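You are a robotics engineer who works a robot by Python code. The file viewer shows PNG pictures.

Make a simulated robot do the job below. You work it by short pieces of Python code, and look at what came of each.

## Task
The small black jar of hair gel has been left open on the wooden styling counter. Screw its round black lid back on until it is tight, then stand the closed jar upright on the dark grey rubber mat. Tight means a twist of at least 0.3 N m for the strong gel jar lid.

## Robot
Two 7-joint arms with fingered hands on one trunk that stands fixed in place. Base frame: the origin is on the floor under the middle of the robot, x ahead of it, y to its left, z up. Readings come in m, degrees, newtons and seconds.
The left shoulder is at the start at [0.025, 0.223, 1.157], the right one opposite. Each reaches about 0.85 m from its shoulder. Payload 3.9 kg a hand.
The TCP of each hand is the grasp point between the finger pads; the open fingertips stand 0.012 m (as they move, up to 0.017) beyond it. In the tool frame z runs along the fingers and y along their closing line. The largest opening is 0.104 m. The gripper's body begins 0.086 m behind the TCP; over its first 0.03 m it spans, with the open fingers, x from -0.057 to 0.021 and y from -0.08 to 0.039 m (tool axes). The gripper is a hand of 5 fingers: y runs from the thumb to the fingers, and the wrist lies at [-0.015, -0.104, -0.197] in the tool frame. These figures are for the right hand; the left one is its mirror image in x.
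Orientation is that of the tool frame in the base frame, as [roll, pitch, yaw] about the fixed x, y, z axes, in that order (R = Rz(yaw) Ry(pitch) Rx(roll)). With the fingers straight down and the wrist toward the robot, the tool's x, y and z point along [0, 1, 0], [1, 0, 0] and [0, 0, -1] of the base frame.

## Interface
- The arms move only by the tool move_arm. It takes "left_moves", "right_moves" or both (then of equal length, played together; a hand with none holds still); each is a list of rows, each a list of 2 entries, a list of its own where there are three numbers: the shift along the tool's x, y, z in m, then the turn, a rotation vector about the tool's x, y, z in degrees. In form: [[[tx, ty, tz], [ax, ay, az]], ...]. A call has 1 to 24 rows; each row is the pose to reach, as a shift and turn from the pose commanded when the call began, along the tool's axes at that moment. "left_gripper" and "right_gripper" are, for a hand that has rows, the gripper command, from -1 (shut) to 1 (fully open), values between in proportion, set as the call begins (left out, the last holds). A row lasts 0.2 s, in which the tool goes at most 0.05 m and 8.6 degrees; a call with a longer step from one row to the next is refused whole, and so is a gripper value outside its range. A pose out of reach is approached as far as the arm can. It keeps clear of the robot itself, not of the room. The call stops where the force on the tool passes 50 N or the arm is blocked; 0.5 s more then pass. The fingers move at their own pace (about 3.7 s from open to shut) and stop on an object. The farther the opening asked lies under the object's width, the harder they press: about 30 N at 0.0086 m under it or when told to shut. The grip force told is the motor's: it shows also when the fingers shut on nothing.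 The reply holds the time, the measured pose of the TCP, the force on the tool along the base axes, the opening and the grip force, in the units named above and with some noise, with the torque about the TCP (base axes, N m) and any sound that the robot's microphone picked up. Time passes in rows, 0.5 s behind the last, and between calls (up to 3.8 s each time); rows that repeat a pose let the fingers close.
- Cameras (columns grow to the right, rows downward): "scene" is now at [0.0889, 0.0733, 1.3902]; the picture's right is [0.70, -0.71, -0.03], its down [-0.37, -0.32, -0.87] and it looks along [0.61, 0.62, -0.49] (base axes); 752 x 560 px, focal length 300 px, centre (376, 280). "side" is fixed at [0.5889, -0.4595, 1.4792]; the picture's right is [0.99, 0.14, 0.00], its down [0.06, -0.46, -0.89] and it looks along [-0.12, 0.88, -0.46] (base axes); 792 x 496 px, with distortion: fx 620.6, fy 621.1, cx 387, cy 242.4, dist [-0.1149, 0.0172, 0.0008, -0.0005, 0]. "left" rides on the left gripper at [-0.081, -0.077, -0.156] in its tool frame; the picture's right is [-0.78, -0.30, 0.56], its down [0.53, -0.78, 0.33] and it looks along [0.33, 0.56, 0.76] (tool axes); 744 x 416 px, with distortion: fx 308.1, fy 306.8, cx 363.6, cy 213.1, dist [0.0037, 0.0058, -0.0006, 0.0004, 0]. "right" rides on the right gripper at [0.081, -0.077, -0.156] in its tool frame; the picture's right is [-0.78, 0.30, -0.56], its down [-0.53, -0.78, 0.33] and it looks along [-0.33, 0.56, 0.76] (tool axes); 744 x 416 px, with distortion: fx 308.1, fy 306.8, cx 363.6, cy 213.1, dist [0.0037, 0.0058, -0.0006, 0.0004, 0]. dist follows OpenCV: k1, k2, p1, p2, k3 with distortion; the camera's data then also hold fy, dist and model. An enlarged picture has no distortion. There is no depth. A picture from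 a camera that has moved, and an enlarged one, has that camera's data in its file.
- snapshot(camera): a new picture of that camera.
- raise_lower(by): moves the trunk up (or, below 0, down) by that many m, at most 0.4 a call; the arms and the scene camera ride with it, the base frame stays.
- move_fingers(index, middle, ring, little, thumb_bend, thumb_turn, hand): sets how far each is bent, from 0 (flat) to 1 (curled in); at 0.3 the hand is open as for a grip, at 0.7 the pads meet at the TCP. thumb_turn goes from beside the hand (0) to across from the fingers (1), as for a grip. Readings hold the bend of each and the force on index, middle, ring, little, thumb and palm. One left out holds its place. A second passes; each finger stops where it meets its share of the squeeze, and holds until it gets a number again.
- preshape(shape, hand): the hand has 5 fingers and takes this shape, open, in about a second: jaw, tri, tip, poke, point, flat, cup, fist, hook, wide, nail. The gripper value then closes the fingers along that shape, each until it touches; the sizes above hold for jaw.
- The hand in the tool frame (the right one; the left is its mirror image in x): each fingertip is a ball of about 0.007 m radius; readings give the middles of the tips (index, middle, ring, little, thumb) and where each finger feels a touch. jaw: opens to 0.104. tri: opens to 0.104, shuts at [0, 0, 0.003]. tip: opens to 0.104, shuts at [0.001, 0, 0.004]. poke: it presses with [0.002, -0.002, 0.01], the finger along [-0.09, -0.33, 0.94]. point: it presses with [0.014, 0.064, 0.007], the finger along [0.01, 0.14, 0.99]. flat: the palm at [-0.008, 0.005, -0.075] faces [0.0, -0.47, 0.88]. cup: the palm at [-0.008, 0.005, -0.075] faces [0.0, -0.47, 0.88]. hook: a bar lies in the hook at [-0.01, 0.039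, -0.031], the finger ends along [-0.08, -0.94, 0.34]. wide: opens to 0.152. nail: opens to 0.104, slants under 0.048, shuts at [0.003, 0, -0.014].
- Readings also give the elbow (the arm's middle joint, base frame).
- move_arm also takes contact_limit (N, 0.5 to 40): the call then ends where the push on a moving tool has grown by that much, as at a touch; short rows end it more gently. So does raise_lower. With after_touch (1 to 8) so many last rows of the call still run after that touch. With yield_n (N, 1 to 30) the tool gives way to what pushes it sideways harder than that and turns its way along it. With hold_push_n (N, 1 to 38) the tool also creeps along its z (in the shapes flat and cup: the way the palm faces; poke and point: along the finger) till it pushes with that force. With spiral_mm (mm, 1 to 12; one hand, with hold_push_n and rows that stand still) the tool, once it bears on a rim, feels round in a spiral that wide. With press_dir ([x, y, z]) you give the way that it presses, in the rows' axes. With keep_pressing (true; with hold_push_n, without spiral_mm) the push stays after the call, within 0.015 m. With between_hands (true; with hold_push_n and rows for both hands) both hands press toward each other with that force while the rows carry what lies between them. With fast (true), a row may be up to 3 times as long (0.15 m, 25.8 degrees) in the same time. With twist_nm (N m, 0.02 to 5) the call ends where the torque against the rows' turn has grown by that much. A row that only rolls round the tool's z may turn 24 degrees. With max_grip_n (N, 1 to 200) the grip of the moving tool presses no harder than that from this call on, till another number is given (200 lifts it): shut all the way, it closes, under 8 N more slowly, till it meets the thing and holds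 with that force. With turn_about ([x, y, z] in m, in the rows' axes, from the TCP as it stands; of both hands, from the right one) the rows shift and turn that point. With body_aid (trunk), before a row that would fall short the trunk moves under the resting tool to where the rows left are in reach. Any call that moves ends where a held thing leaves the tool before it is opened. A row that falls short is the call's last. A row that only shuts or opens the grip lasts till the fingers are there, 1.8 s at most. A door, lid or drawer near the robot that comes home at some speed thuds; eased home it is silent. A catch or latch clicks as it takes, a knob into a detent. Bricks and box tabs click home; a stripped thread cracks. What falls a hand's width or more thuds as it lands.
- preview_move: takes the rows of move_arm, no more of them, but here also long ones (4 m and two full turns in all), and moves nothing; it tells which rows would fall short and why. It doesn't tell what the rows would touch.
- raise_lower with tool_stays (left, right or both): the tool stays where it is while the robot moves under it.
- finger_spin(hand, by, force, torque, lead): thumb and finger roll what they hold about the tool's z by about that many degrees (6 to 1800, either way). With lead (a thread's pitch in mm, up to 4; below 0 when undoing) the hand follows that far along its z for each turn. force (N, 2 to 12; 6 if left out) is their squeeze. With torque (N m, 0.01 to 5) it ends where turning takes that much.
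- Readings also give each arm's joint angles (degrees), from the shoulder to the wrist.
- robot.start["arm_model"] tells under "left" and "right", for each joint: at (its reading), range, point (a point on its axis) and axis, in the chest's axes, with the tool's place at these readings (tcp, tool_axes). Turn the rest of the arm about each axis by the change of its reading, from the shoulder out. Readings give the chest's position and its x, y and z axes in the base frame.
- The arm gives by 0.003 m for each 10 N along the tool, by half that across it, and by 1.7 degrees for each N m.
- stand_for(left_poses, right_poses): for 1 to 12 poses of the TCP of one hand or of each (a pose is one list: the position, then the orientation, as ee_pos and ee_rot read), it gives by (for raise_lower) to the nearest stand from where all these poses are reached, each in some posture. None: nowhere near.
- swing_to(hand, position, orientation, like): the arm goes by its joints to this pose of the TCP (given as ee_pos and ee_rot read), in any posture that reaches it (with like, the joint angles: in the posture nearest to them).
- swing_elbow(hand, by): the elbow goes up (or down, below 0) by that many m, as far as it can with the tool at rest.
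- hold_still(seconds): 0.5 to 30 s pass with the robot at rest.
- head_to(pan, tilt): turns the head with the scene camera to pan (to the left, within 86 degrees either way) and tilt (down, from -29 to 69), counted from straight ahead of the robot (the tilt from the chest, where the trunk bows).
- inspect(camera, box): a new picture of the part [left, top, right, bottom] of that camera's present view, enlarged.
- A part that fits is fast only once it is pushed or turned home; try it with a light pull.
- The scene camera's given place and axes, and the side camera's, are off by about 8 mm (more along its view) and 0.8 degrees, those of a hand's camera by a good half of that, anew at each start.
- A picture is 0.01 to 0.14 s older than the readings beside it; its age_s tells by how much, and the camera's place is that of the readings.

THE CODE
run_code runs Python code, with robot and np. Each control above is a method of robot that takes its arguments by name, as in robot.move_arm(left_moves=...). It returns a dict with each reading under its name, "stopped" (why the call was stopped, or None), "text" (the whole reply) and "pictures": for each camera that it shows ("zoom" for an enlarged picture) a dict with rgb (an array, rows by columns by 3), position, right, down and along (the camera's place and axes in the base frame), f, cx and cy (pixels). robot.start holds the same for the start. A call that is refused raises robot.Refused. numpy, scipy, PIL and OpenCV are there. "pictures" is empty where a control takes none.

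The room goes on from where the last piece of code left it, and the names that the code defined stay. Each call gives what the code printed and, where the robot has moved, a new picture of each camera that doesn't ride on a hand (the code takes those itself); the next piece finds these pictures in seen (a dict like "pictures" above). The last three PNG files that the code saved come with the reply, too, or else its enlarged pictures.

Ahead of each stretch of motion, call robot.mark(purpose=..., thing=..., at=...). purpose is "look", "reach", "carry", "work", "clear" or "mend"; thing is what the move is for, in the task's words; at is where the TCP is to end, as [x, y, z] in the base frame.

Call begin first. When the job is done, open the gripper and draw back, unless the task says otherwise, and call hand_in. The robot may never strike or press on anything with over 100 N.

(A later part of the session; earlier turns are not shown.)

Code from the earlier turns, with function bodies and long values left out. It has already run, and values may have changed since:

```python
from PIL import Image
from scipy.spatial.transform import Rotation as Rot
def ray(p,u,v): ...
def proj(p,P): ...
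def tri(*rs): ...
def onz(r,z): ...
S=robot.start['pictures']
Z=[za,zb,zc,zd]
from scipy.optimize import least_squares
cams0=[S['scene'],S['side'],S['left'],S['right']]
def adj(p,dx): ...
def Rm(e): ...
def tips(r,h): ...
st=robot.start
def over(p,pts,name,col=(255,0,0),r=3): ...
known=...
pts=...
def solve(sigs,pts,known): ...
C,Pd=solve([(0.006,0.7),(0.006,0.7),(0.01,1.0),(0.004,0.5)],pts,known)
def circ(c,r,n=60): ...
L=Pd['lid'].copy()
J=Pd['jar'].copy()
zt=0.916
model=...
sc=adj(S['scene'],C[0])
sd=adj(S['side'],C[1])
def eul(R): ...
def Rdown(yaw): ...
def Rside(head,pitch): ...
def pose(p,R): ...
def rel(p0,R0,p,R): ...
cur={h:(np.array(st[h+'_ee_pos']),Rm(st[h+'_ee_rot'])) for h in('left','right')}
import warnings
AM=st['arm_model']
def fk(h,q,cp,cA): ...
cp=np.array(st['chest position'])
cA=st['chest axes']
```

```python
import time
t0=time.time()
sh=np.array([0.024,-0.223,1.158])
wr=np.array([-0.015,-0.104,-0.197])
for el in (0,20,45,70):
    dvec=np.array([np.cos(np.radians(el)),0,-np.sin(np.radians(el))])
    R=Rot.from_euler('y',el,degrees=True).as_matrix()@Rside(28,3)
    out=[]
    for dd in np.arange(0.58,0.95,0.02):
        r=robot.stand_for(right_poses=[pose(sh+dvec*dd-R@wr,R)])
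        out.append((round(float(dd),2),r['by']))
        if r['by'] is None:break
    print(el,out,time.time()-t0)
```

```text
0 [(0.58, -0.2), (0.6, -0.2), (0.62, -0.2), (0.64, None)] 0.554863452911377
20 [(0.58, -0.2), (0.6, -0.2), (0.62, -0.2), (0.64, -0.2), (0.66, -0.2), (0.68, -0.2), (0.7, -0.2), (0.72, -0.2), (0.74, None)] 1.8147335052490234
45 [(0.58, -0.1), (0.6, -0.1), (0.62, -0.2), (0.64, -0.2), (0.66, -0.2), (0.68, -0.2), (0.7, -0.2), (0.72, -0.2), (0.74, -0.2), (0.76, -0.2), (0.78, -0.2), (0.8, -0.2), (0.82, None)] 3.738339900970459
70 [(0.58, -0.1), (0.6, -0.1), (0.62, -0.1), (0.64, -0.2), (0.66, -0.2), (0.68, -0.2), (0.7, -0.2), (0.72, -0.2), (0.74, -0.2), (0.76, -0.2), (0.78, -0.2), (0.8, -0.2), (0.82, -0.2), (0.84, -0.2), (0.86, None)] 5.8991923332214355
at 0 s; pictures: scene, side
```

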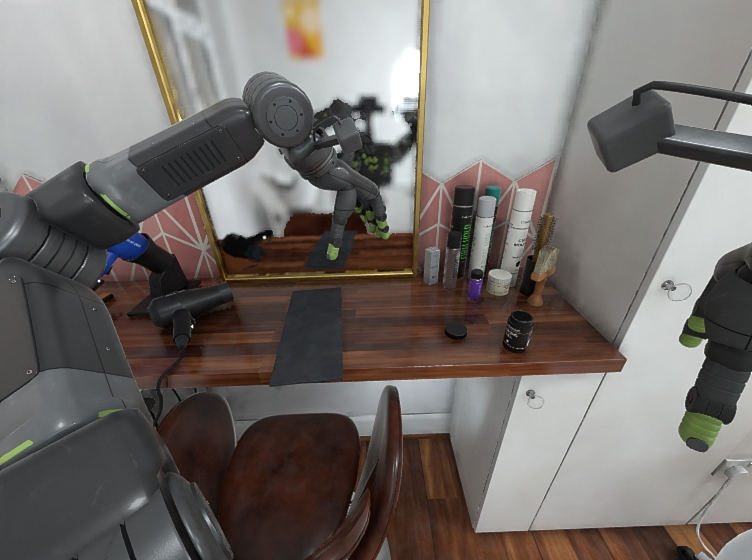

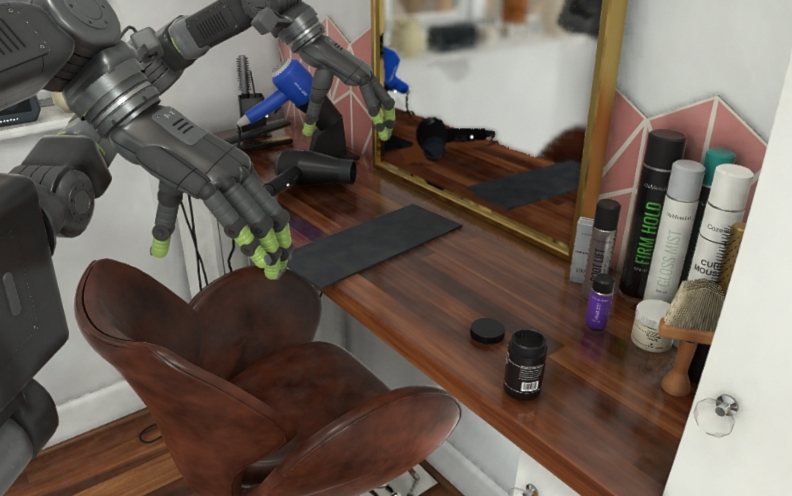

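```python
def ik(h,p,R,q0,elz=None,w=1e-4):
    lo,hi=np.array(AM[h]['range']).T
    def f(q):
        pp,RR,P=fk(h,q,cp,cA)
        r=np.r_[(pp-p),0.3*Rot.from_matrix(R.T@RR).as_rotvec(),w*np.radians(q-q0)]
        if elz is not None:r=np.r_[r,0.05*(P[3][2]-elz)]
        return r
    s=least_squares(f,np.clip(q0,lo+1,hi-1),bounds=(lo,hi),x_scale=50)
    return s.x,np.linalg.norm(s.fun[:6]),fk(h,s.x,cp,cA)[2]
for head,pit in ((60,10),(70,15),(60,20)):
  print(head,pit)
  for elz in (0.97,1.03,1.1,1.17,1.21):
    for q0 in ([90,0,-60,50,-80,30,-90],[90,0,-60,50,20,-30,-90],[90,0,-60,50,-60,-30,90],[90,0,-60,50,100,30,90]):
        q,e,P=ik('right',np.array([J[0],J[1],0.965]),Rside(head,pit),np.array(q0,float),elz)
        if e<0.002:print('  ',elz,q.round(0),P[3].round(2))
for yaw in (20,30,40,50,90,140,150,160,170):
    print(yaw,robot.preview_move(left_moves=[rel(*cur['left'],[L[0],L[1],0.935],Rdown(135)),rel(*cur['left'],[J[0],J[1],1.008],Rdown(135)),rel(*cur['left'],[J[0],J[1],1.008],Rdown(yaw))])['text'].split('\n')[0])
```

```text
60 10
   0.97 [  76.  -10.  -98.   47.  -15.  -37. -172.] [ 0.33 -0.15  1.06]
   0.97 [ 52. -19. -40.  47. -35. -24. 138.] [ 0.27 -0.1   0.97]
   0.97 [ 52. -19. -40.  47. 145.  24. -41.] [ 0.27 -0.1   0.97]
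   1.03 [  76.  -10.  -98.   47.  -15.  -37. -172.] [ 0.33 -0.15  1.06]
   1.03 [ 67. -10. -78.  47. -23. -34. 172.] [ 0.31 -0.14  1.02]
   1.03 [ 69. -10. -82.  47. 158.  34.  -5.] [ 0.32 -0.15  1.03]
   1.1 [  84.  -12. -115.   47.   -7.  -39. -159.] [ 0.34 -0.14  1.1 ]
   1.1 [  84.  -12. -115.   47.   -7.  -39. -159.] [ 0.34 -0.14  1.1 ]
   1.1 [ 67. -10. -78.  47. -23. -34. 172.] [ 0.31 -0.14  1.02]
   1.1 [ 76. -10. -96.  47. 164.  37.   6.] [ 0.33 -0.15  1.06]
   1.17 [  95.  -22. -147.   47.    8.  -39. -134.] [ 0.32 -0.09  1.15]
   1.17 [  95.  -22. -147.   47.    8.  -39. -134.] [ 0.32 -0.09  1.15]
   1.17 [ 68. -10. -79.  47. -23. -34. 172.] [ 0.31 -0.14  1.02]
   1.17 [ 76. -10. -97.  47. 164.  37.   7.] [ 0.33 -0.15  1.06]
   1.21 [  95.  -22. -147.   47.    8.  -39. -134.] [ 0.32 -0.09  1.15]
   1.21 [  95.  -22. -147.   47.    8.  -39. -134.] [ 0.32 -0.09  1.15]
   1.21 [ 68. -10. -79.  47. -23. -34. 172.] [ 0.31 -0.15  1.02]
   1.21 [ 76. -10. -97.  47. 164.  37.   7.] [ 0.33 -0.15  1.06]
70 15
   0.97 [  82.   -8. -106.   47.   -9.  -24. -172.] [ 0.34 -0.16  1.09]
   0.97 [ 51. -23. -22.  47.   4. -21.  79.] [ 0.26 -0.09  0.97]
   1.03 [  82.   -8. -106.   47.   -9.  -24. -172.] [ 0.34 -0.16  1.09]
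   1.03 [ 69.  -8. -75.  47.  -6. -22. 150.] [ 0.32 -0.16  1.03]
   1.1 [  84.   -8. -109.   47.   -9.  -24. -168.] [ 0.34 -0.16  1.1 ]
   1.1 [ 77.  -7. -93.  47.  -8. -23. 172.] [ 0.33 -0.17  1.07]
   1.17 [  97.  -18. -147.   47.   -7.  -27. -126.] [ 0.33 -0.11  1.16]
   1.17 [ 77.  -7. -93.  47.  -8. -23. 172.] [ 0.33 -0.17  1.07]
   1.21 [  97.  -18. -147.   47.   -7.  -27. -126.] [ 0.33 -0.11  1.16]
   1.21 [ 77.  -7. -93.  47.  -8. -23. 172.] [ 0.33 -0.17  1.07]
60 20
   0.97 [  93.  -15. -126.   49. -164.   36.   10.] [ 0.34 -0.12  1.14]
   0.97 [  91.  -14. -122.   49.   14.  -36. -172.] [ 0.34 -0.13  1.14]
   0.97 [ 52. -23. -31.  49. -23. -33. 112.] [ 0.26 -0.09  0.98]
   0.97 [ 53. -23. -32.  49. 157.  33. -68.] [ 0.26 -0.09  0.98]
   1.03 [  93.  -15. -126.   49. -164.   36.   11.] [ 0.34 -0.12  1.15]
   1.03 [  91.  -14. -122.   49.   14.  -36. -172.] [ 0.34 -0.13  1.14]
   1.03 [ 68. -11. -72.  49.  -7. -38. 147.] [ 0.32 -0.14  1.03]
   1.03 [ 59. -16. -50.  49. 164.  36. -52.] [ 0.29 -0.12  0.99]
   1.1 [  93.  -15. -126.   49. -164.   36.   11.] [ 0.34 -0.12  1.15]
   1.1 [  91.  -14. -122.   49.   14.  -36. -172.] [ 0.34 -0.13  1.14]
   1.1 [  83.  -11. -103.   49.    6.  -38.  172.] [ 0.34 -0.14  1.1 ]
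   1.1 [ 59. -16. -50.  49. 164.  36. -52.] [ 0.29 -0.12  0.99]
   1.17 [  98.  -20. -141.   49. -159.   33.   24.] [ 0.33 -0.1   1.17]
   1.17 [  98.  -20. -141.   49.   21.  -33. -156.] [ 0.33 -0.1   1.17]
   1.17 [  83.  -11. -103.   49.    7.  -38.  172.] [ 0.34 -0.14  1.1 ]
   1.17 [ 59. -16. -50.  49. 164.  36. -52.] [ 0.29 -0.12  0.99]
   1.21 [ 100.  -22. -147.   49. -157.   32.   29.] [ 0.32 -0.09  1.18]
   1.21 [ 100.  -22. -147.   49.   23.  -32. -151.] [ 0.32 -0.09  1.18]
   1.21 [  83.  -11. -103.   49.    7.  -38.  172.] [ 0.34 -0.14  1.1 ]
   1.21 [ 59. -16. -50.  49. 164.  36. -51.] [ 0.29 -0.12  0.99]
20 left hand would fall short: row 2, 3 (row 2: joint 1, 2 at its end (1 is at the shoulder); short by 0.149 m and 0.0 degrees; the last pose is in reach with the trunk moved by -0.1 m; with body_aid the robot looks for a place from which the rows are in reach)
30 left hand would fall short: row 2, 3 (row 2: joint 1, 2 at its end (1 is at the shoulder); short by 0.149 m and 0.0 degrees; another posture of the arm reaches the last pose; with body_aid the robot looks for a place from which the rows are in reach)
40 left hand would fall short: row 2, 3 (row 2: joint 1, 2 at its end (1 is at the shoulder); short by 0.149 m and 0.0 degrees; another posture of the arm reaches the last pose; with body_aid the robot looks for a place from which the rows are in reach)
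50 left hand would fall short: row 2, 3 (row 2: joint 1, 2 at its end (1 is at the shoulder); short by 0.149 m and 0.0 degrees; another posture of the arm reaches the last pose; with body_aid the robot looks for a place from which the rows are in reach)
90 left hand would fall short: row 2, 3 (row 2: joint 1, 2 at its end (1 is at the shoulder); short by 0.149 m and 0.0 degrees; another posture of the arm reaches the last pose; with body_aid the robot looks for a place from which the rows are in reach)
140 left hand would fall short: row 2, 3 (row 2: joint 1, 2 at its end (1 is at the shoulder); short by 0.149 m and 0.0 degrees; another posture of the arm reaches the last pose; with body_aid the robot looks for a place from which the rows are in reach)
150 left hand would fall short: row 2, 3 (row 2: joint 1, 2 at its end (1 is at the shoulder); short by 0.149 m and 0.0 degrees; another posture of the arm reaches the last pose; with body_aid the robot looks for a place from which the rows are in reach)
160 left hand would fall short: row 2, 3 (row 2: joint 1, 2 at its end (1 is at the shoulder); short by 0.149 m and 0.0 degrees; another posture of the arm reaches the last pose; with body_aid the robot looks for a place from which the rows are in reach)
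170 left hand would fall short: row 2, 3 (row 2: joint 1, 2 at its end (1 is at the shoulder); short by 0.149 m and 0.0 degrees; the last pose is in reach with the trunk moved by -0.05 m; with body_aid the robot looks for a place from which the rows are in reach)
at 0 s; pictures: scene, side
```

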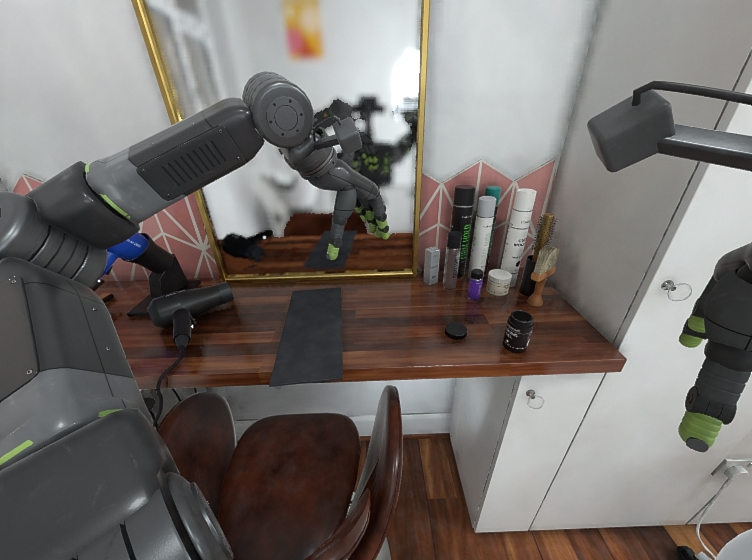

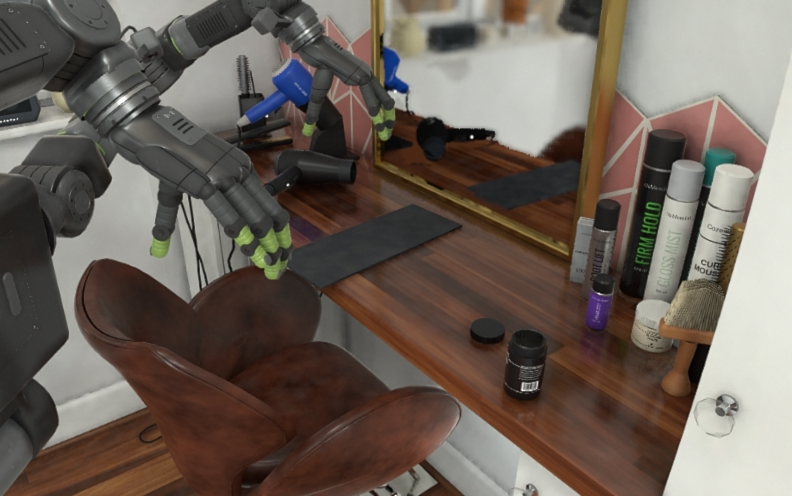

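```python
qL0=np.array(st['left_joint angles']);qR0=np.array(st['right_joint angles'])
rng=np.random.default_rng(0)
lo,hi=np.array(AM['left']['range']).T
sols=[]
for k in range(16):
    q,e,P=ik('left',np.array([L[0],L[1],1.0]),Rdown(150),rng.uniform(lo,hi),1.2)
    if e<0.002 and not any(np.abs(q-s).max()<8 for s in sols): sols.append(q);print(q.round(0),P[3].round(2))
for s in sols:
    print('--',s.round(0));q=s
    for p,yaw in [([L[0],L[1],0.935],150),([J[0],J[1],1.03],150),([J[0],J[1],1.008],150),([J[0],J[1],1.008],120),([J[0],J[1],1.008],90),([J[0],J[1],1.008],60),([J[0],J[1],1.008],45),([0.55,0.42,1.05],100),([0.42,0.63,1.01],135)]:
        q,e,P=ik('left',np.array(p),Rdown(yaw),q);print('   ',yaw,q.round(0),round(e,4),P[3].round(2))
```

```text
[ 102.   35. -100.   67.   62.  -90.   91.] [0.3  0.39 1.2 ]
[ 115.  -23.  126.   67. -144.  -44.   39.] [0.31 0.11 1.26]
[ 102.   35. -100.   67. -118.   90.  -89.] [0.3  0.39 1.2 ]
[  79.  -23.   54.   66.  100.   78. -156.] [0.33 0.11 1.09]
-- [ 102.   35. -100.   67.   62.  -90.   91.]
    150 [  96.   35. -102.   67.   59.  -85.   96.] 0.0 [0.3  0.39 1.17]
    150 [102.  11. -98.  41.  64. -92.  88.] 0.0 [0.35 0.26 1.21]
    150 [101.  11. -99.  42.  63. -91.  90.] 0.0 [0.35 0.27 1.2 ]
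    120 [101.  24. -97.  61.  64. -77.  70.] 0.0 [0.33 0.34 1.2 ]
    90 [ 99.  31. -92.  64.  72. -63.  37.] 0.0 [0.31 0.38 1.19]
    60 [ 93.  31. -80.  54.  90. -62.  -8.] 0.0 [0.32 0.38 1.16]
    45 [ 92.  27. -75.  43.  98. -68. -33.] 0.0 [0.33 0.35 1.16]
    100 [ 92.  67. -73.  91.  70. -75.  34.] 0.0 [0.17 0.52 1.16]
    135 [ 86.  91. -74.  92.  64. -73.  48.] 0.0 [0.04 0.55 1.16]
-- [ 115.  -23.  126.   67. -144.  -44.   39.]
    150 [ 109.  -23.  128.   67. -144.  -37.   43.] 0.0 [0.32 0.11 1.23]
    150 [ 114.  -23.  136.   41. -164.  -62.   63.] 0.0 [0.32 0.11 1.25]
    150 [ 112.  -23.  136.   41. -164.  -60.   64.] 0.0015 [0.32 0.11 1.24]
    120 [ 122.  -22.  147.   61. -153.  -35.   24.] 0.0 [0.3  0.11 1.29]
    90 [ 123.  -17.  147.   64. -118.  -35.  -36.] 0.0 [0.31 0.14 1.3 ]
    60 [ 119.   -9.  146.   54. -108.  -53.  -69.] 0.0 [0.32 0.18 1.29]
    45 [ 115.   -4.  146.   43. -109.  -64.  -78.] 0.0 [0.34 0.21 1.26]
    100 [134.  -9. 130.  91. -96. -45. -70.] 0.0 [0.28 0.19 1.36]
    135 [128.   9. 115.  92. -91. -39. -64.] 0.0 [0.29 0.29 1.33]
-- [ 102.   35. -100.   67. -118.   90.  -89.]
    150 [  96.   35. -102.   67. -121.   85.  -84.] 0.0 [0.3  0.39 1.17]
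    150 [ 102.   11.  -98.   41. -116.   92.  -92.] 0.0 [0.35 0.26 1.21]
    150 [ 101.   11.  -99.   42. -117.   91.  -90.] 0.0 [0.35 0.27 1.2 ]
    120 [ 101.   24.  -97.   61. -116.   77. -110.] 0.0 [0.33 0.34 1.2 ]
    90 [  99.   31.  -92.   64. -108.   63. -143.] 0.0 [0.31 0.38 1.19]
    60 [ 101.   36.  -97.   68.  -90.   52. -172.] 0.0359 [0.3 0.4 1.2]
    45 [ 106.   38. -107.   78.  -90.   44. -172.] 0.0911 [0.29 0.41 1.21]
    100 [ 118.   67. -108.   91. -101.   65. -143.] 0.0 [0.16 0.52 1.22]
    135 [ 124.   91. -112.   92. -117.   74. -133.] 0.0 [0.04 0.55 1.16]
-- [  79.  -23.   54.   66.  100.   78. -156.]
    150 [  72.  -23.   53.   67.  104.   73. -153.] 0.0 [0.32 0.11 1.06]
    150 [  85.  -23.   44.   41.  101.   86. -132.] 0.0 [0.33 0.11 1.13]
    150 [  82.  -23.   42.   42.  102.   86. -132.] 0.0 [0.33 0.11 1.12]
    120 [  74.  -23.   35.   61.  126.   82. -169.] 0.0 [0.32 0.11 1.08]
    90 [  69.   -7.    3.   59.  164.   89. -172.] 0.0625 [0.33 0.18 1.05]
    60 [  96.   -8.    6.    2.  164.   64. -172.] 0.1857 [0.35 0.18 1.2 ]
    45 [  95.  -11.    3.    2.  164.   61. -172.] 0.2531 [0.35 0.16 1.19]
    100 [ 104.   16.    7.    2.  164.   81. -172.] 0.1623 [0.33 0.32 1.24]
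    135 [ 102.   43.    4.    2.  164.   77. -172.] 0.1416 [0.26 0.45 1.21]
at 0 s; pictures: none, as the robot has not moved
```

```python
def path(h,q0,q1):
    sx=1 if h=='right' else -1
    hp=np.array([[0.006,0.059,0.01],[-0.043,0.057,-0.012],[0,-0.06,0.01],[0.081,-0.077,-0.156],[-0.058,0,-0.08]])*[sx,1,1]
    for t in np.linspace(0,1,9):
        p,R,P=fk(h,q0+(q1-q0)*t,cp,cA);H=p+hp@R.T
        print(round(t,2),p.round(3),'minz',H[:,2].min().round(3),'edge',(((H[:,0]+H[:,1])-0.827)/2**.5).max().round(3),'jar',np.linalg.norm(H[:,:2]-J[:2],axis=1).min().round(3),'elb',P[3].round(2))
qL1,e,P=ik('left',np.array([L[0],L[1],1.0]),Rdown(150),np.array([102,35,-100,67,62,-90,91.]));print(qL1,e);path('left',qL0,qL1)
for head,pit in ((62,10),(66,10)):
  RR=Rside(head,pit);gR=np.array([J[0],J[1],0.969]);preR=gR-0.085*RR[:,2]+[0,0,0.005]
  for elz in (1.12,1.15):
    qR1,e,P=ik('right',preR,RR,np.array([88,-5,-120,70,0,-45,-150.]),elz);print(qR1.round(0),e)
    print(ik('right',gR,RR,qR1)[0].round(0))
  path('right',qR0,qR1)
```

```text
[102.11819029  34.97576604 -99.52925834  66.68066821  61.58338773
 -89.90149124  91.35388331] 2.7270848517168067e-08
0.0 [0.406 0.418 1.207] minz 1.196 edge 0.069 jar 0.294 elb [0.04 0.53 1.28]
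0.12 [0.405 0.483 1.157] minz 1.144 edge 0.115 jar 0.354 elb [0.03 0.54 1.23]
0.25 [0.416 0.51  1.09 ] minz 1.07 edge 0.136 jar 0.379 elb [0.04 0.55 1.17]
0.38 [0.441 0.499 1.022] minz 0.995 edge 0.139 jar 0.362 elb [0.07 0.55 1.13]
0.5 [0.477 0.462 0.967] minz 0.934 edge 0.131 jar 0.309 elb [0.12 0.53 1.1 ]
0.62 [0.516 0.413 0.934] minz 0.897 edge 0.121 jar 0.232 elb [0.17 0.51 1.09]
0.75 [0.555 0.369 0.925] minz 0.89 edge 0.117 jar 0.149 elb [0.23 0.48 1.11]
0.88 [0.595 0.343 0.944] minz 0.918 edge 0.132 jar 0.077 elb [0.27 0.44 1.15]
1.0 [0.636 0.339 1.   ] minz 0.99 edge 0.163 jar 0.023 elb [0.3  0.39 1.2 ]
[  88.    7. -110.   77.  -10.  -47. -164.] 3.1004394747943854e-08
[  82.  -10. -110.   48.  -11.  -36. -162.]
[  93.    4. -119.   77.   -8.  -48. -155.] 1.723823051383233e-08
[  86.  -12. -119.   48.   -7.  -37. -155.]
0.0 [0.369 0.007 1.217] minz 1.207 edge -0.274 jar 0.325 elb [ 0.24 -0.31  1.39]
0.12 [0.359 0.068 1.174] minz 1.153 edge -0.231 jar 0.299 elb [ 0.27 -0.3   1.37]
0.25 [0.354 0.127 1.152] minz 1.125 edge -0.19 jar 0.284 elb [ 0.29 -0.29  1.34]
0.38 [0.366 0.178 1.146] minz 1.108 edge -0.143 jar 0.259 elb [ 0.31 -0.28  1.31]
0.5 [0.401 0.215 1.143] minz 1.1 edge -0.09 jar 0.223 elb [ 0.32 -0.27  1.28]
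0.62 [0.458 0.234 1.132] minz 1.088 edge -0.037 jar 0.168 elb [ 0.34 -0.26  1.25]
0.75 [0.527 0.228 1.104] minz 1.059 edge 0.003 jar 0.099 elb [ 0.35 -0.25  1.22]
0.88 [0.594 0.196 1.054] minz 1.007 edge 0.017 jar 0.033 elb [ 0.35 -0.24  1.18]
1.0 [0.643 0.14  0.989] minz 0.946 edge -0.003 jar 0.094 elb [ 0.35 -0.23  1.15]
[  88.    8. -110.   75.  -14.  -40. -162.] 2.7039376422494097e-08
[  82.   -9. -109.   47.  -15.  -31. -159.]
[  93.    6. -120.   75.  -13.  -42. -152.] 1.8298754661037345e-08
[  86.  -11. -119.   47.  -13.  -32. -151.]
0.0 [0.369 0.007 1.217] minz 1.207 edge -0.274 jar 0.325 elb [ 0.24 -0.31  1.39]
0.12 [0.363 0.064 1.175] minz 1.154 edge -0.231 jar 0.296 elb [ 0.27 -0.3   1.37]
0.25 [0.362 0.12  1.151] minz 1.125 edge -0.19 jar 0.28 elb [ 0.29 -0.29  1.34]
0.38 [0.376 0.168 1.142] minz 1.104 edge -0.143 jar 0.251 elb [ 0.31 -0.28  1.31]
0.5 [0.412 0.204 1.136] minz 1.093 edge -0.091 jar 0.213 elb [ 0.32 -0.27  1.28]
0.62 [0.466 0.222 1.123] minz 1.079 edge -0.039 jar 0.159 elb [ 0.34 -0.27  1.25]
0.75 [0.532 0.218 1.095] minz 1.051 edge 0.0 jar 0.094 elb [ 0.35 -0.26  1.22]
0.88 [0.597 0.189 1.05 ] minz 1.004 edge 0.017 jar 0.032 elb [ 0.35 -0.25  1.18]
1.0 [0.649 0.137 0.989] minz 0.946 edge 0.002 jar 0.094 elb [ 0.35 -0.24  1.15]
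at 0 s; pictures: none, as the robot has not moved
```

```python
for p,elz in (([0.61,0.35,1.10],1.27),([0.625,0.345,1.08],1.28),([0.63,0.34,1.07],1.23)):
    qL1,e,P=ik('left',np.array(p),Rdown(150),np.array([102,35,-100,67,62,-90,91.]),elz);print(qL1.round(0),e);path('left',qL0,qL1)
RR=Rside(64,10);gR=np.array([J[0],J[1],0.969]);preR=gR-0.13*RR[:,2]+[0,0,0.005]
qR1,e,P=ik('right',preR,RR,np.array([88,-5,-120,70,0,-45,-150.]),1.17);print(qR1.round(0),e,preR)
path('right',qR0,qR1)
```

```text
[ 118.   36. -109.   69.   73.  -93.   88.] 1.085147911073189e-08
0.0 [0.406 0.418 1.207] minz 1.196 edge 0.069 jar 0.294 elb [0.04 0.53 1.28]
0.12 [0.401 0.478 1.161] minz 1.149 edge 0.108 jar 0.352 elb [0.03 0.54 1.23]
0.25 [0.411 0.497 1.102] minz 1.083 edge 0.124 jar 0.368 elb [0.04 0.55 1.18]
0.38 [0.439 0.48  1.046] minz 1.017 edge 0.125 jar 0.342 elb [0.07 0.55 1.13]
0.5 [0.476 0.437 1.006] minz 0.972 edge 0.115 jar 0.289 elb [0.12 0.53 1.11]
0.62 [0.514 0.387 0.989] minz 0.952 edge 0.105 jar 0.22 elb [0.18 0.51 1.12]
0.75 [0.55  0.349 0.995] minz 0.96 edge 0.104 jar 0.142 elb [0.23 0.48 1.15]
0.88 [0.583 0.335 1.029] minz 1.002 edge 0.118 jar 0.083 elb [0.26 0.44 1.2 ]
1.0 [0.61 0.35 1.1 ] minz 1.09 edge 0.153 jar 0.05 elb [0.28 0.4  1.27]
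[ 120.   33. -119.   66.   79.  -87.   89.] 2.6473937216564122e-08
0.0 [0.406 0.418 1.207] minz 1.196 edge 0.069 jar 0.294 elb [0.04 0.53 1.28]
0.12 [0.403 0.477 1.155] minz 1.143 edge 0.109 jar 0.35 elb [0.03 0.54 1.22]
0.25 [0.417 0.492 1.089] minz 1.069 edge 0.124 jar 0.36 elb [0.04 0.55 1.17]
0.38 [0.448 0.466 1.028] minz 0.995 edge 0.12 jar 0.325 elb [0.08 0.55 1.13]
0.5 [0.486 0.415 0.985] minz 0.946 edge 0.105 jar 0.263 elb [0.13 0.53 1.11]
0.62 [0.524 0.36  0.965] minz 0.925 edge 0.091 jar 0.198 elb [0.19 0.5  1.12]
0.75 [0.559 0.322 0.968] minz 0.93 edge 0.09 jar 0.118 elb [0.24 0.47 1.15]
0.88 [0.593 0.317 1.002] minz 0.973 edge 0.112 jar 0.062 elb [0.27 0.43 1.21]
1.0 [0.625 0.345 1.08 ] minz 1.07 edge 0.16 jar 0.035 elb [0.28 0.38 1.28]
[108.  34. -98.  65.  64. -95.  87.] 8.384801429454424e-09
0.0 [0.406 0.418 1.207] minz 1.196 edge 0.069 jar 0.294 elb [0.04 0.53 1.28]
0.12 [0.403 0.483 1.162] minz 1.15 edge 0.113 jar 0.355 elb [0.03 0.54 1.23]
0.25 [0.413 0.51  1.101] minz 1.082 edge 0.135 jar 0.379 elb [0.04 0.55 1.17]
0.38 [0.44  0.499 1.04 ] minz 1.013 edge 0.139 jar 0.361 elb [0.07 0.55 1.13]
0.5 [0.478 0.461 0.994] minz 0.961 edge 0.133 jar 0.312 elb [0.12 0.53 1.1 ]
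0.62 [0.519 0.412 0.97 ] minz 0.934 edge 0.125 jar 0.233 elb [0.18 0.51 1.1 ]
0.75 [0.559 0.369 0.972] minz 0.938 edge 0.122 jar 0.15 elb [0.23 0.48 1.13]
0.88 [0.596 0.344 1.003] minz 0.977 edge 0.134 jar 0.078 elb [0.27 0.44 1.17]
1.0 [0.63 0.34 1.07] minz 1.06 edge 0.16 jar 0.028 elb [0.3  0.39 1.23]
[  97.   12. -122.   87.  -12.  -48. -151.] 2.6621950375855447e-08 [0.62648848 0.09880533 0.99657426]
0.0 [0.369 0.007 1.217] minz 1.207 edge -0.274 jar 0.325 elb [ 0.24 -0.31  1.39]
0.12 [0.359 0.062 1.173] minz 1.153 edge -0.236 jar 0.301 elb [ 0.26 -0.3   1.37]
0.25 [0.353 0.114 1.149] minz 1.124 edge -0.2 jar 0.291 elb [ 0.28 -0.3   1.34]
0.38 [0.362 0.159 1.141] minz 1.105 edge -0.16 jar 0.267 elb [ 0.3  -0.3   1.32]
0.5 [0.393 0.191 1.139] minz 1.096 edge -0.113 jar 0.232 elb [ 0.32 -0.29  1.29]
0.62 [0.446 0.205 1.129] minz 1.085 edge -0.066 jar 0.18 elb [ 0.33 -0.29  1.26]
0.75 [0.511 0.195 1.103] minz 1.059 edge -0.031 jar 0.115 elb [ 0.34 -0.28  1.23]
0.88 [0.576 0.159 1.058] minz 1.011 edge -0.02 jar 0.069 elb [ 0.34 -0.28  1.2 ]
1.0 [0.626 0.099 0.997] minz 0.953 edge -0.042 jar 0.131 elb [ 0.35 -0.27  1.17]
at 0 s; pictures: none, as the robot has not moved
```

```python
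def show(r,hs=('left','right')):
    print('t',r.get('clock'),'stopped',r['stopped'],'chest',r.get('chest position'))
    for h in hs:
        print(h,*[f"{k}={r.get(h+'_'+k)}" for k in('ee_pos','ee_rot','contact_force','moment','finger_gap','grip_force','finger forces','bend','joint angles')])
pL1=np.array([0.605,0.355,1.13])
qL1,e,P=ik('left',pL1,Rdown(150),np.array([112,35,-98,67,66,-95,85.]),1.26);print(qL1.round(0));path('left',qL0,qL1)
robot.mark(purpose='reach',thing='round black lid',at=[float(L[0]),float(L[1]),0.935])
r=robot.preshape(shape='tri',hand='left');print(r['text'])
try:
    r=robot.swing_to(hand='left',position=pL1.tolist(),orientation=[180,0,150],like=qL1.tolist());print(r['text'])
except robot.Refused as ex: print('refused',ex)
```

```text
[ 116.   37.  -98.   68.   67. -100.   83.]
0.0 [0.406 0.418 1.207] minz 1.196 edge 0.069 jar 0.294 elb [0.04 0.53 1.28]
0.12 [0.4   0.481 1.167] minz 1.155 edge 0.11 jar 0.355 elb [0.03 0.54 1.23]
0.25 [0.408 0.506 1.113] minz 1.095 edge 0.129 jar 0.378 elb [0.04 0.55 1.18]
0.38 [0.433 0.496 1.06 ] minz 1.035 edge 0.134 jar 0.36 elb [0.07 0.55 1.14]
0.5 [0.471 0.461 1.023] minz 0.992 edge 0.13 jar 0.313 elb [0.12 0.53 1.12]
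0.62 [0.511 0.415 1.009] minz 0.974 edge 0.124 jar 0.241 elb [0.17 0.51 1.12]
0.75 [0.548 0.376 1.02 ] minz 0.986 edge 0.122 jar 0.163 elb [0.22 0.48 1.15]
0.88 [0.581 0.355 1.058] minz 1.032 edge 0.131 jar 0.097 elb [0.26 0.45 1.2 ]
1.0 [0.605 0.355 1.13 ] minz 1.12 edge 0.153 jar 0.057 elb [0.28 0.41 1.26]
clock: 0.9
left_ee_pos: [0.4073, 0.4209, 1.2048]
left_ee_rot: [-180.0, 0.1, 90.1]
left_contact_force: [0.5, -0.3, -0.8]
left_moment: [0.01, 0.0, -0.02]
left_finger_gap: 0.1021
left_grip_force: 0.0
left_shape: tri
left_bend: [0.31, 0.3, 0.93, 0.92, 0.3, 0.97]
left_finger forces: [0.1, 0.0, 0.1, 0.0, 0.0, 0.1]
left_fingertips: [[-0.0094, 0.0583, 0.0031], [0.0089, 0.059, 0.0041], [0.025, -0.0073, -0.0525], [0.0369, -0.0081, -0.055], [-0.0006, -0.0592, 0.0016]]
left_joint angles: [3.4, 110.4, 29.1, 102.5, 104.2, -77.8, 22.2]
left_elbow: [0.0433, 0.5263, 1.2783]
right_ee_pos: [0.369, 0.0077, 1.2178]
right_ee_rot: [179.9, 0.1, 90.0]
right_contact_force: [-0.8, -0.6, 1.0]
right_moment: [0.01, 0.02, -0.01]
right_finger_gap: 0.1036
right_grip_force: 0.1
right_shape: jaw
right_bend: [0.3, 0.3, 0.3, 0.3, 0.3, 0.97]
right_finger forces: [0.0, 0.0, 0.0, 0.1, 0.0, 0.1]
right_fingertips: [[0.0058, 0.0581, 0.0024], [-0.0104, 0.0594, 0.0036], [-0.0281, 0.0589, 0.0002], [-0.0424, 0.0573, -0.0183], [0.0009, -0.0582, 0.0023]]
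right_joint angles: [139.6, 18.8, -89.6, 106.0, -80.2, 90.9, -92.8]
right_elbow: [0.2424, -0.3105, 1.3863]
trunk travel left (down, up): [-0.274, 0.118]
chest position: [-0.0155, 0.0022, 1.159]
chest axes: [[0.9987, -0.0001, -0.0514], [0.0, 1.0, -0.0018], [0.0514, 0.0018, 0.9987]]
head pan, tilt: [44.6, 27.2]
clock: 6.2
left_ee_pos: [0.6052, 0.3549, 1.1298]
left_ee_rot: [179.9, 0.2, 150.0]
left_contact_force: [-0.5, 0.9, 1.4]
left_moment: [-0.02, -0.03, -0.04]
left_finger_gap: 0.1021
left_grip_force: 0.0
left_shape: tri
left_bend: [0.31, 0.3, 0.95, 0.96, 0.3, 0.97]
left_finger forces: [0.0, 0.0, 0.1, 0.0, 0.0, 0.1]
left_fingertips: [[-0.0094, 0.0583, 0.0031], [0.0089, 0.059, 0.0041], [0.0253, -0.0071, -0.0548], [0.0363, -0.0079, -0.062], [0.0001, -0.0597, 0.0021]]
left_joint angles: [113.6, 38.0, -94.0, 68.9, 64.1, -101.9, 83.1]
left_elbow: [0.278, 0.4099, 1.2535]
right_ee_pos: [0.3717, 0.0089, 1.2174]
right_ee_rot: [-180.0, 0.1, 90.0]
right_contact_force: [0.1, 0.2, 0.3]
right_moment: [-0.01, 0.01, 0.01]
right_finger_gap: 0.1036
right_grip_force: 0.1
right_shape: jaw
right_bend: [0.3, 0.3, 0.3, 0.3, 0.3, 0.97]
right_finger forces: [0.0, 0.0, 0.0, 0.0, 0.0, 0.0]
right_fingertips: [[0.0058, 0.0581, 0.0024], [-0.0104, 0.0594, 0.0036], [-0.0281, 0.0589, 0.0002], [-0.0424, 0.0573, -0.0183], [0.0009, -0.0582, 0.0023]]
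right_joint angles: [139.6, 18.6, -89.6, 106.0, -80.2, 90.9, -92.5]
right_elbow: [0.2421, -0.3072, 1.389]
trunk travel left (down, up): [-0.274, 0.118]
chest position: [-0.0145, 0.0005, 1.1592]
chest axes: [[0.9986, -0.0001, -0.0523], [0.0, 1.0, -0.0011], [0.0523, 0.0011, 0.9986]]
head pan, tilt: [44.6, 27.2]
at 6 s; pictures: scene, side
```

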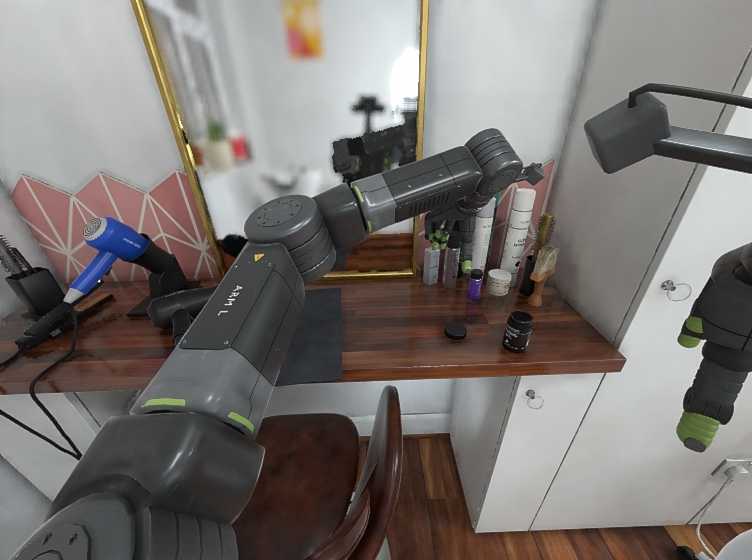

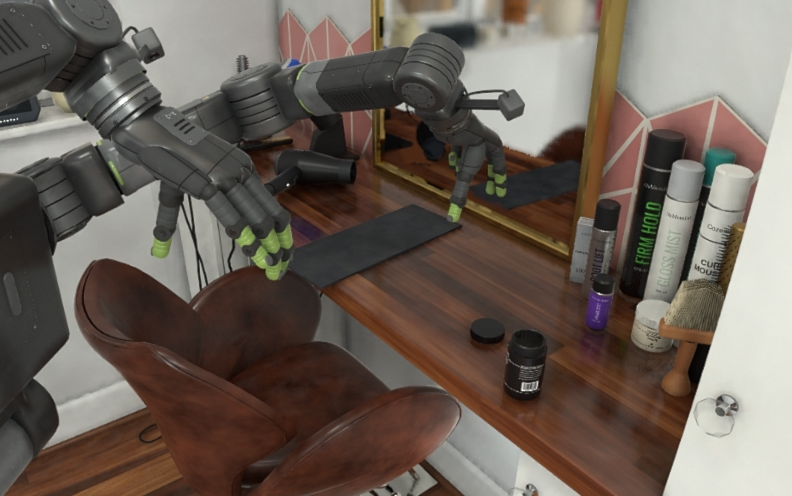

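```python
rL1=r
snapL1=robot.snapshot(camera='left')['pictures']['left']
RR=Rside(64,12);gR=np.array([J[0],J[1],0.968]);preR=gR-0.13*RR[:,2]+[0,0,0.003]
qR1,e,P=ik('right',preR,RR,np.array([88,-5,-120,70,0,-45,-150.]),1.18);print(qR1.round(0),e,preR)
robot.mark(purpose='reach',thing='small black jar of hair gel',at=gR.tolist())
r=robot.preshape(shape='tri',hand='right')
try:
    r=robot.swing_to(hand='right',position=preR.tolist(),orientation=eul(RR).tolist(),like=qR1.tolist());show(r)
except robot.Refused as ex: print('refused',ex)
r2=r
snapR2=robot.snapshot(camera='right')['pictures']['right'];snapL2=robot.snapshot(camera='left')['pictures']['left']
Image.fromarray(snapL2['rgb']).save('l.png');Image.fromarray(snapR2['rgb']).save('r.png')
```

```text
[  99.   11. -123.   87.   -9.  -48. -153.] 2.5001207052649242e-08 [0.62686803 0.09958352 0.99802852]
t 11.4 stopped None chest [-0.0128, 0.001, 1.1596]
left ee_pos=[0.6052, 0.3546, 1.1295] ee_rot=[179.9, 0.2, 150.0] contact_force=[-0.8, -0.7, -0.8] moment=[-0.04, -0.02, 0.03] finger_gap=0.1021 grip_force=0.1 finger forces=[0.0, 0.1, 0.0, 0.0, 0.1, 0.2] bend=[0.31, 0.3, 0.95, 0.96, 0.3, 0.97] joint angles=[113.7, 38.1, -94.0, 69.3, 64.2, -102.1, 83.2]
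right ee_pos=[0.6259, 0.0995, 0.9972] ee_rot=[179.9, -77.9, 64.3] contact_force=[-0.6, 1.2, 0.0] moment=[-0.02, -0.04, 0.01] finger_gap=0.1019 grip_force=0.0 finger forces=[0.0, 0.0, 0.0, 0.0, 0.0, 0.0] bend=[0.31, 0.3, 0.95, 0.96, 0.3, 0.97] joint angles=[99.1, 11.9, -123.1, 88.6, -9.0, -48.1, -153.3]
at 11 s; pictures: scene, side, l.png, r.png
```

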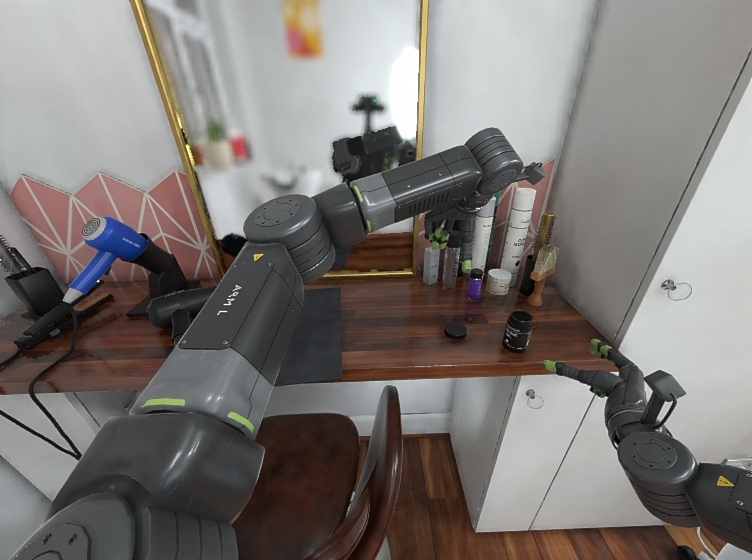

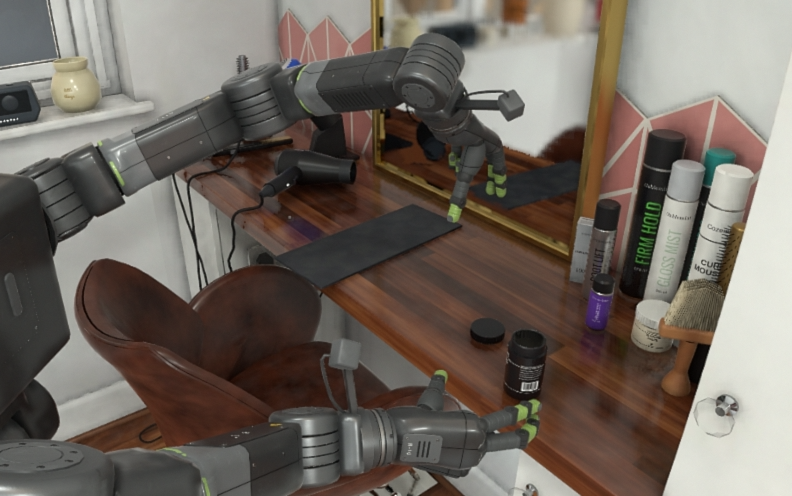

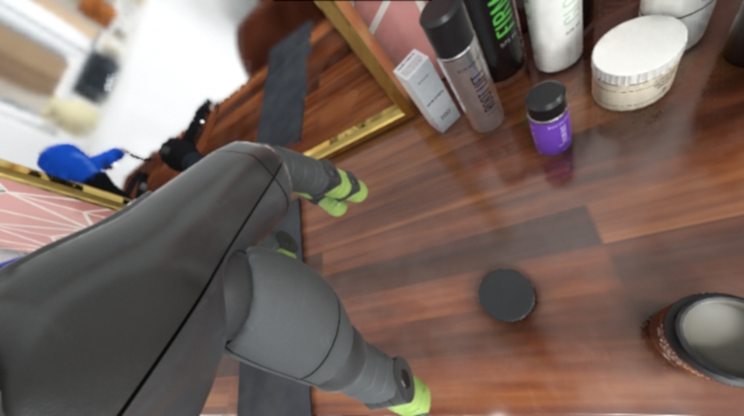

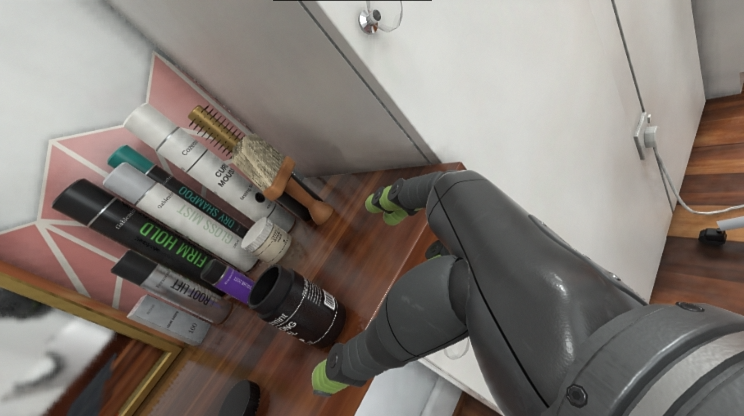

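```python
def Mof(p): return np.array([p['right'],p['down'],p['along']])
Cc=np.array([np.r_[Mof(cams0[i])@C[i,:3],Mof(cams0[i])@C[i,3:]] for i in range(4)])
def adjc(p,c):
    M=Mof(p);return adj(p,np.r_[M.T@c[:3],M.T@c[3:]])
def zoom(cam,box): return robot.inspect(camera=cam,box=[int(b) for b in box])['pictures']['zoom']
f1=zoom('left',[460,190,744,400]);f2=zoom('right',[220,250,380,370]);f3=zoom('side',[410,320,570,460])
def mdl(L,J,zt): return np.vstack([circ(L,0.026),circ([L[0],L[1],zt],0.026),circ(J,0.0225),circ([J[0],J[1],J[2]-0.013],0.0255),circ([J[0],J[1],zt],0.0255),L,J])
TR2=tips(r2,'right');TL2=tips(r2,'left')
m=np.vstack([mdl(L,J,0.917),Pd['p1'],Pd['p2'],TR2])
for p,i,n in ((f1,2,'e1.png'),(f2,3,'e2.png'),(f3,1,'e3.png')):
    over(adjc(p,Cc[i]),m,n,r=1);print(proj(adjc(p,Cc[i]),np.vstack([L,J,Pd['p1'],Pd['p2'],TR2])).round(1).tolist())
```

```text
[[270.3, 210.1], [714.7, 292.6], [429.4, 29.8], [463.7, 104.9], [2107.1, 967.4], [1917.5, 905.0], [2033.3, 1676.3], [2015.0, 1697.8], [1015.8, 1041.9]]
[[133.3, 549.0], [240.3, 127.8], [280.5, 210.5], [318.9, 246.1], [629.5, -153.8], [690.9, -108.4], [907.8, 168.0], [990.3, 207.7], [463.5, 459.8]]
[[380.3, 25.5], [524.5, 66.8], [657.8, 91.1], [597.0, 128.9], [549.4, 308.0], [540.8, 356.0], [270.5, 398.3], [251.6, 434.1], [219.0, 203.1]]
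at 11 s; pictures: e1.png, e2.png, e3.png
```

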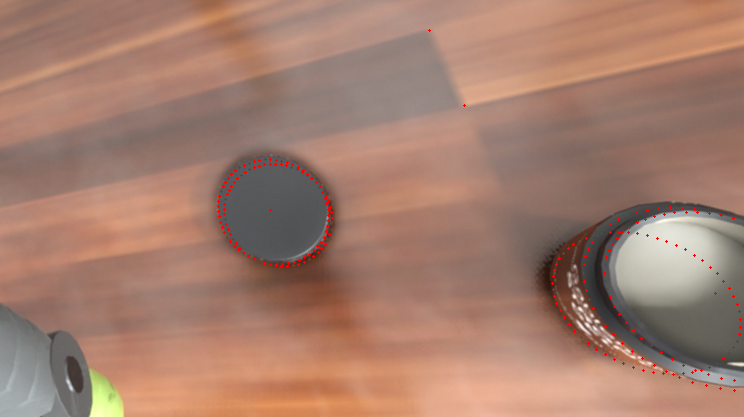

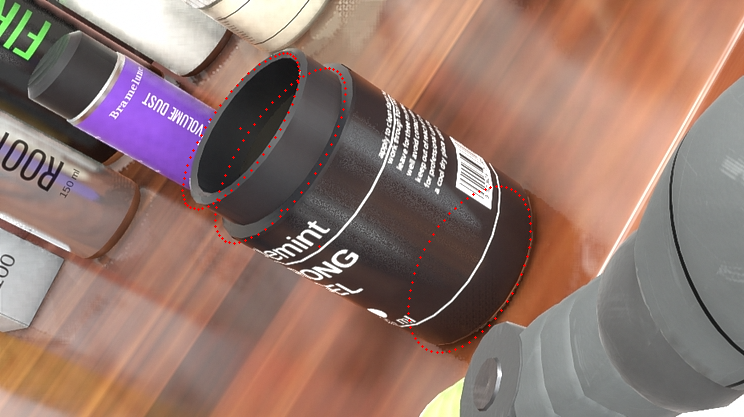

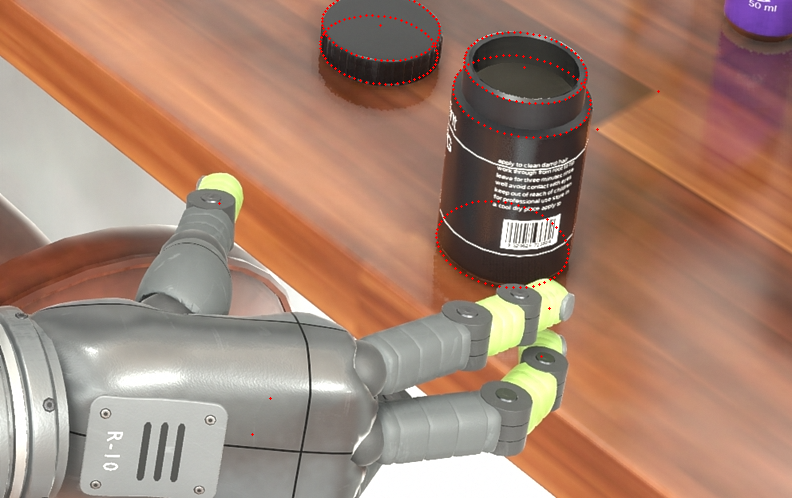

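```python
known+= [(1,f3,TR2[4],219,196),(1,f3,TR2[0],549,303)]
pts['lid'].append((2,f1,272,207));pts['p1'].append((2,f1,428,30));pts['p2'].append((2,f1,463,105));pts['jar'].append((3,f2,247,125))
def solve2(sigs,pts,known,Cc0):
    names=list(pts)
    x0=np.r_[Cc0.ravel(),np.concatenate([tri(*[ray(adjc(o[1],Cc0[o[0]]),o[2],o[3]) for o in pts[n]])[0] for n in names])]
    def res(x,show=False):
        C=x[:24].reshape(4,6);P=x[24:].reshape(-1,3);r=[]
        for i in range(4): r+=list(C[i,:3]/np.array([1,1,2])/sigs[i][0])+list(np.degrees(C[i,3:])/sigs[i][1])
        for i,p,X,u,v in known:
            dist=np.linalg.norm(X-p['position'])
            e=(proj(adjc(p,C[i]),X)[0]-[u,v])/p['f']*dist/0.001;r+=list(e)
            if show and abs(e).max()>1:print('k',i,e.round(1))
        for n,X in zip(names,P):
            for i,p,u,v in pts[n]:
                e=(proj(adjc(p,C[i]),X)[0]-[u,v])/max(1.2,p['f']/600);r+=list(e)
                if show and abs(e).max()>1:print(n,i,e.round(1))
        return np.array(r)
    s=least_squares(res,x0,loss='soft_l1',x_scale=0.01);res(s.x,True)
    C=s.x[:24].reshape(4,6)
    for i in range(4): print(i,(C[i,:3]*1000).round(1),np.degrees(C[i,3:]).round(2))
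    Pd=dict(zip(names,s.x[24:].reshape(-1,3)))
    for n in names:print(n,Pd[n].round(4))
    return C,Pd
SIG=[(0.006,0.7),(0.006,0.7),(0.008,0.6),(0.004,0.6)]
Cc,Pd=solve2(SIG,pts,known,Cc)
L=Pd['lid'].copy();J=Pd['jar'].copy()
def getcur(r): return {h:(np.array(r[h+'_ee_pos']),Rm(r[h+'_ee_rot'])) for h in('left','right')}
cur=getcur(r2)
def ease(n):
    t=np.arange(1,n+1)/n;return 0.5*t+0.5*(3*t*t-2*t**3)
def line(p0,R0,p1,R1,n,via=None):
    rows=[];rv=Rot.from_matrix(R0.T@R1).as_rotvec()
    for s in ease(n):
        if via is None:p=p0+(np.array(p1)-p0)*s
        elif len(via)==1:p=(1-s)**2*p0+2*s*(1-s)*np.array(via[0])+s*s*np.array(p1)
        else:p=(1-s)**3*p0+3*s*(1-s)**2*np.array(via[0])+3*s*s*(1-s)*np.array(via[1])+s**3*np.array(p1)
        rows.append(rel(p0,R0,p,R0@Rot.from_rotvec(rv*s).as_matrix()))
    return rows
hd=np.array([np.cos(np.radians(64)),np.sin(np.radians(64)),0])
gR=np.array([J[0],J[1],0.970])-0.004*hd
pL2=np.array([L[0],L[1],0.955])
rowsL=line(*cur['left'],pL2,Rdown(150),9,via=[[L[0],L[1],1.04]])
rowsR=line(*cur['right'],gR,RR,9)
print(robot.preview_move(left_moves=rowsL,right_moves=rowsR)['text'])
```

```text
k 0 [2.5 1.5]
k 1 [ 1.1 -0.1]
k 3 [-0.9 -2. ]
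k 1 [-0.   1.1]
lid 2 [-1.6 -0.5]
p1 2 [1.1 0.5]
matNR 0 [ 0.9 -1.4]
matFL 0 [0.1 1.4]
0 [ 0.4 -6.1 -5.9] [-0.05  1.08  0.08]
1 [-1.7 -2.6 -4.4] [0.18 0.14 0.25]
2 [-3.2 -0.1 20.1] [-0.21 -0.33 -0.39]
3 [ 3.7 -6.  -6.6] [ 0.35 -0.83  0.1 ]
lid [0.6368 0.3388 0.9271]
jar [0.6832 0.2132 1.0008]
p1 [0.7567 0.3243 0.9141]
p2 [0.728  0.2952 0.913 ]
cornT [0.802  0.0191 0.9159]
cornB [0.808  0.0176 0.8745]
matNR [0.3511 0.433  0.9193]
matFR [0.587  0.7148 0.9212]
matFL [0.4752 0.8176 0.9157]
cab [0.6801 0.1838 0.0458]
every row is in reach
left fingertips at the last pose, as now bent (base frame): [[0.673, 0.385, 0.952], [0.658, 0.395, 0.951], [0.611, 0.346, 1.01], [0.6, 0.351, 1.018], [0.606, 0.287, 0.954]]
right fingertips at the last pose, as now bent (base frame): [[0.737, 0.188, 0.979], [0.737, 0.185, 0.961], [0.65, 0.16, 0.958], [0.645, 0.153, 0.948], [0.63, 0.238, 0.971]]
at 11 s; pictures: scene, side
```

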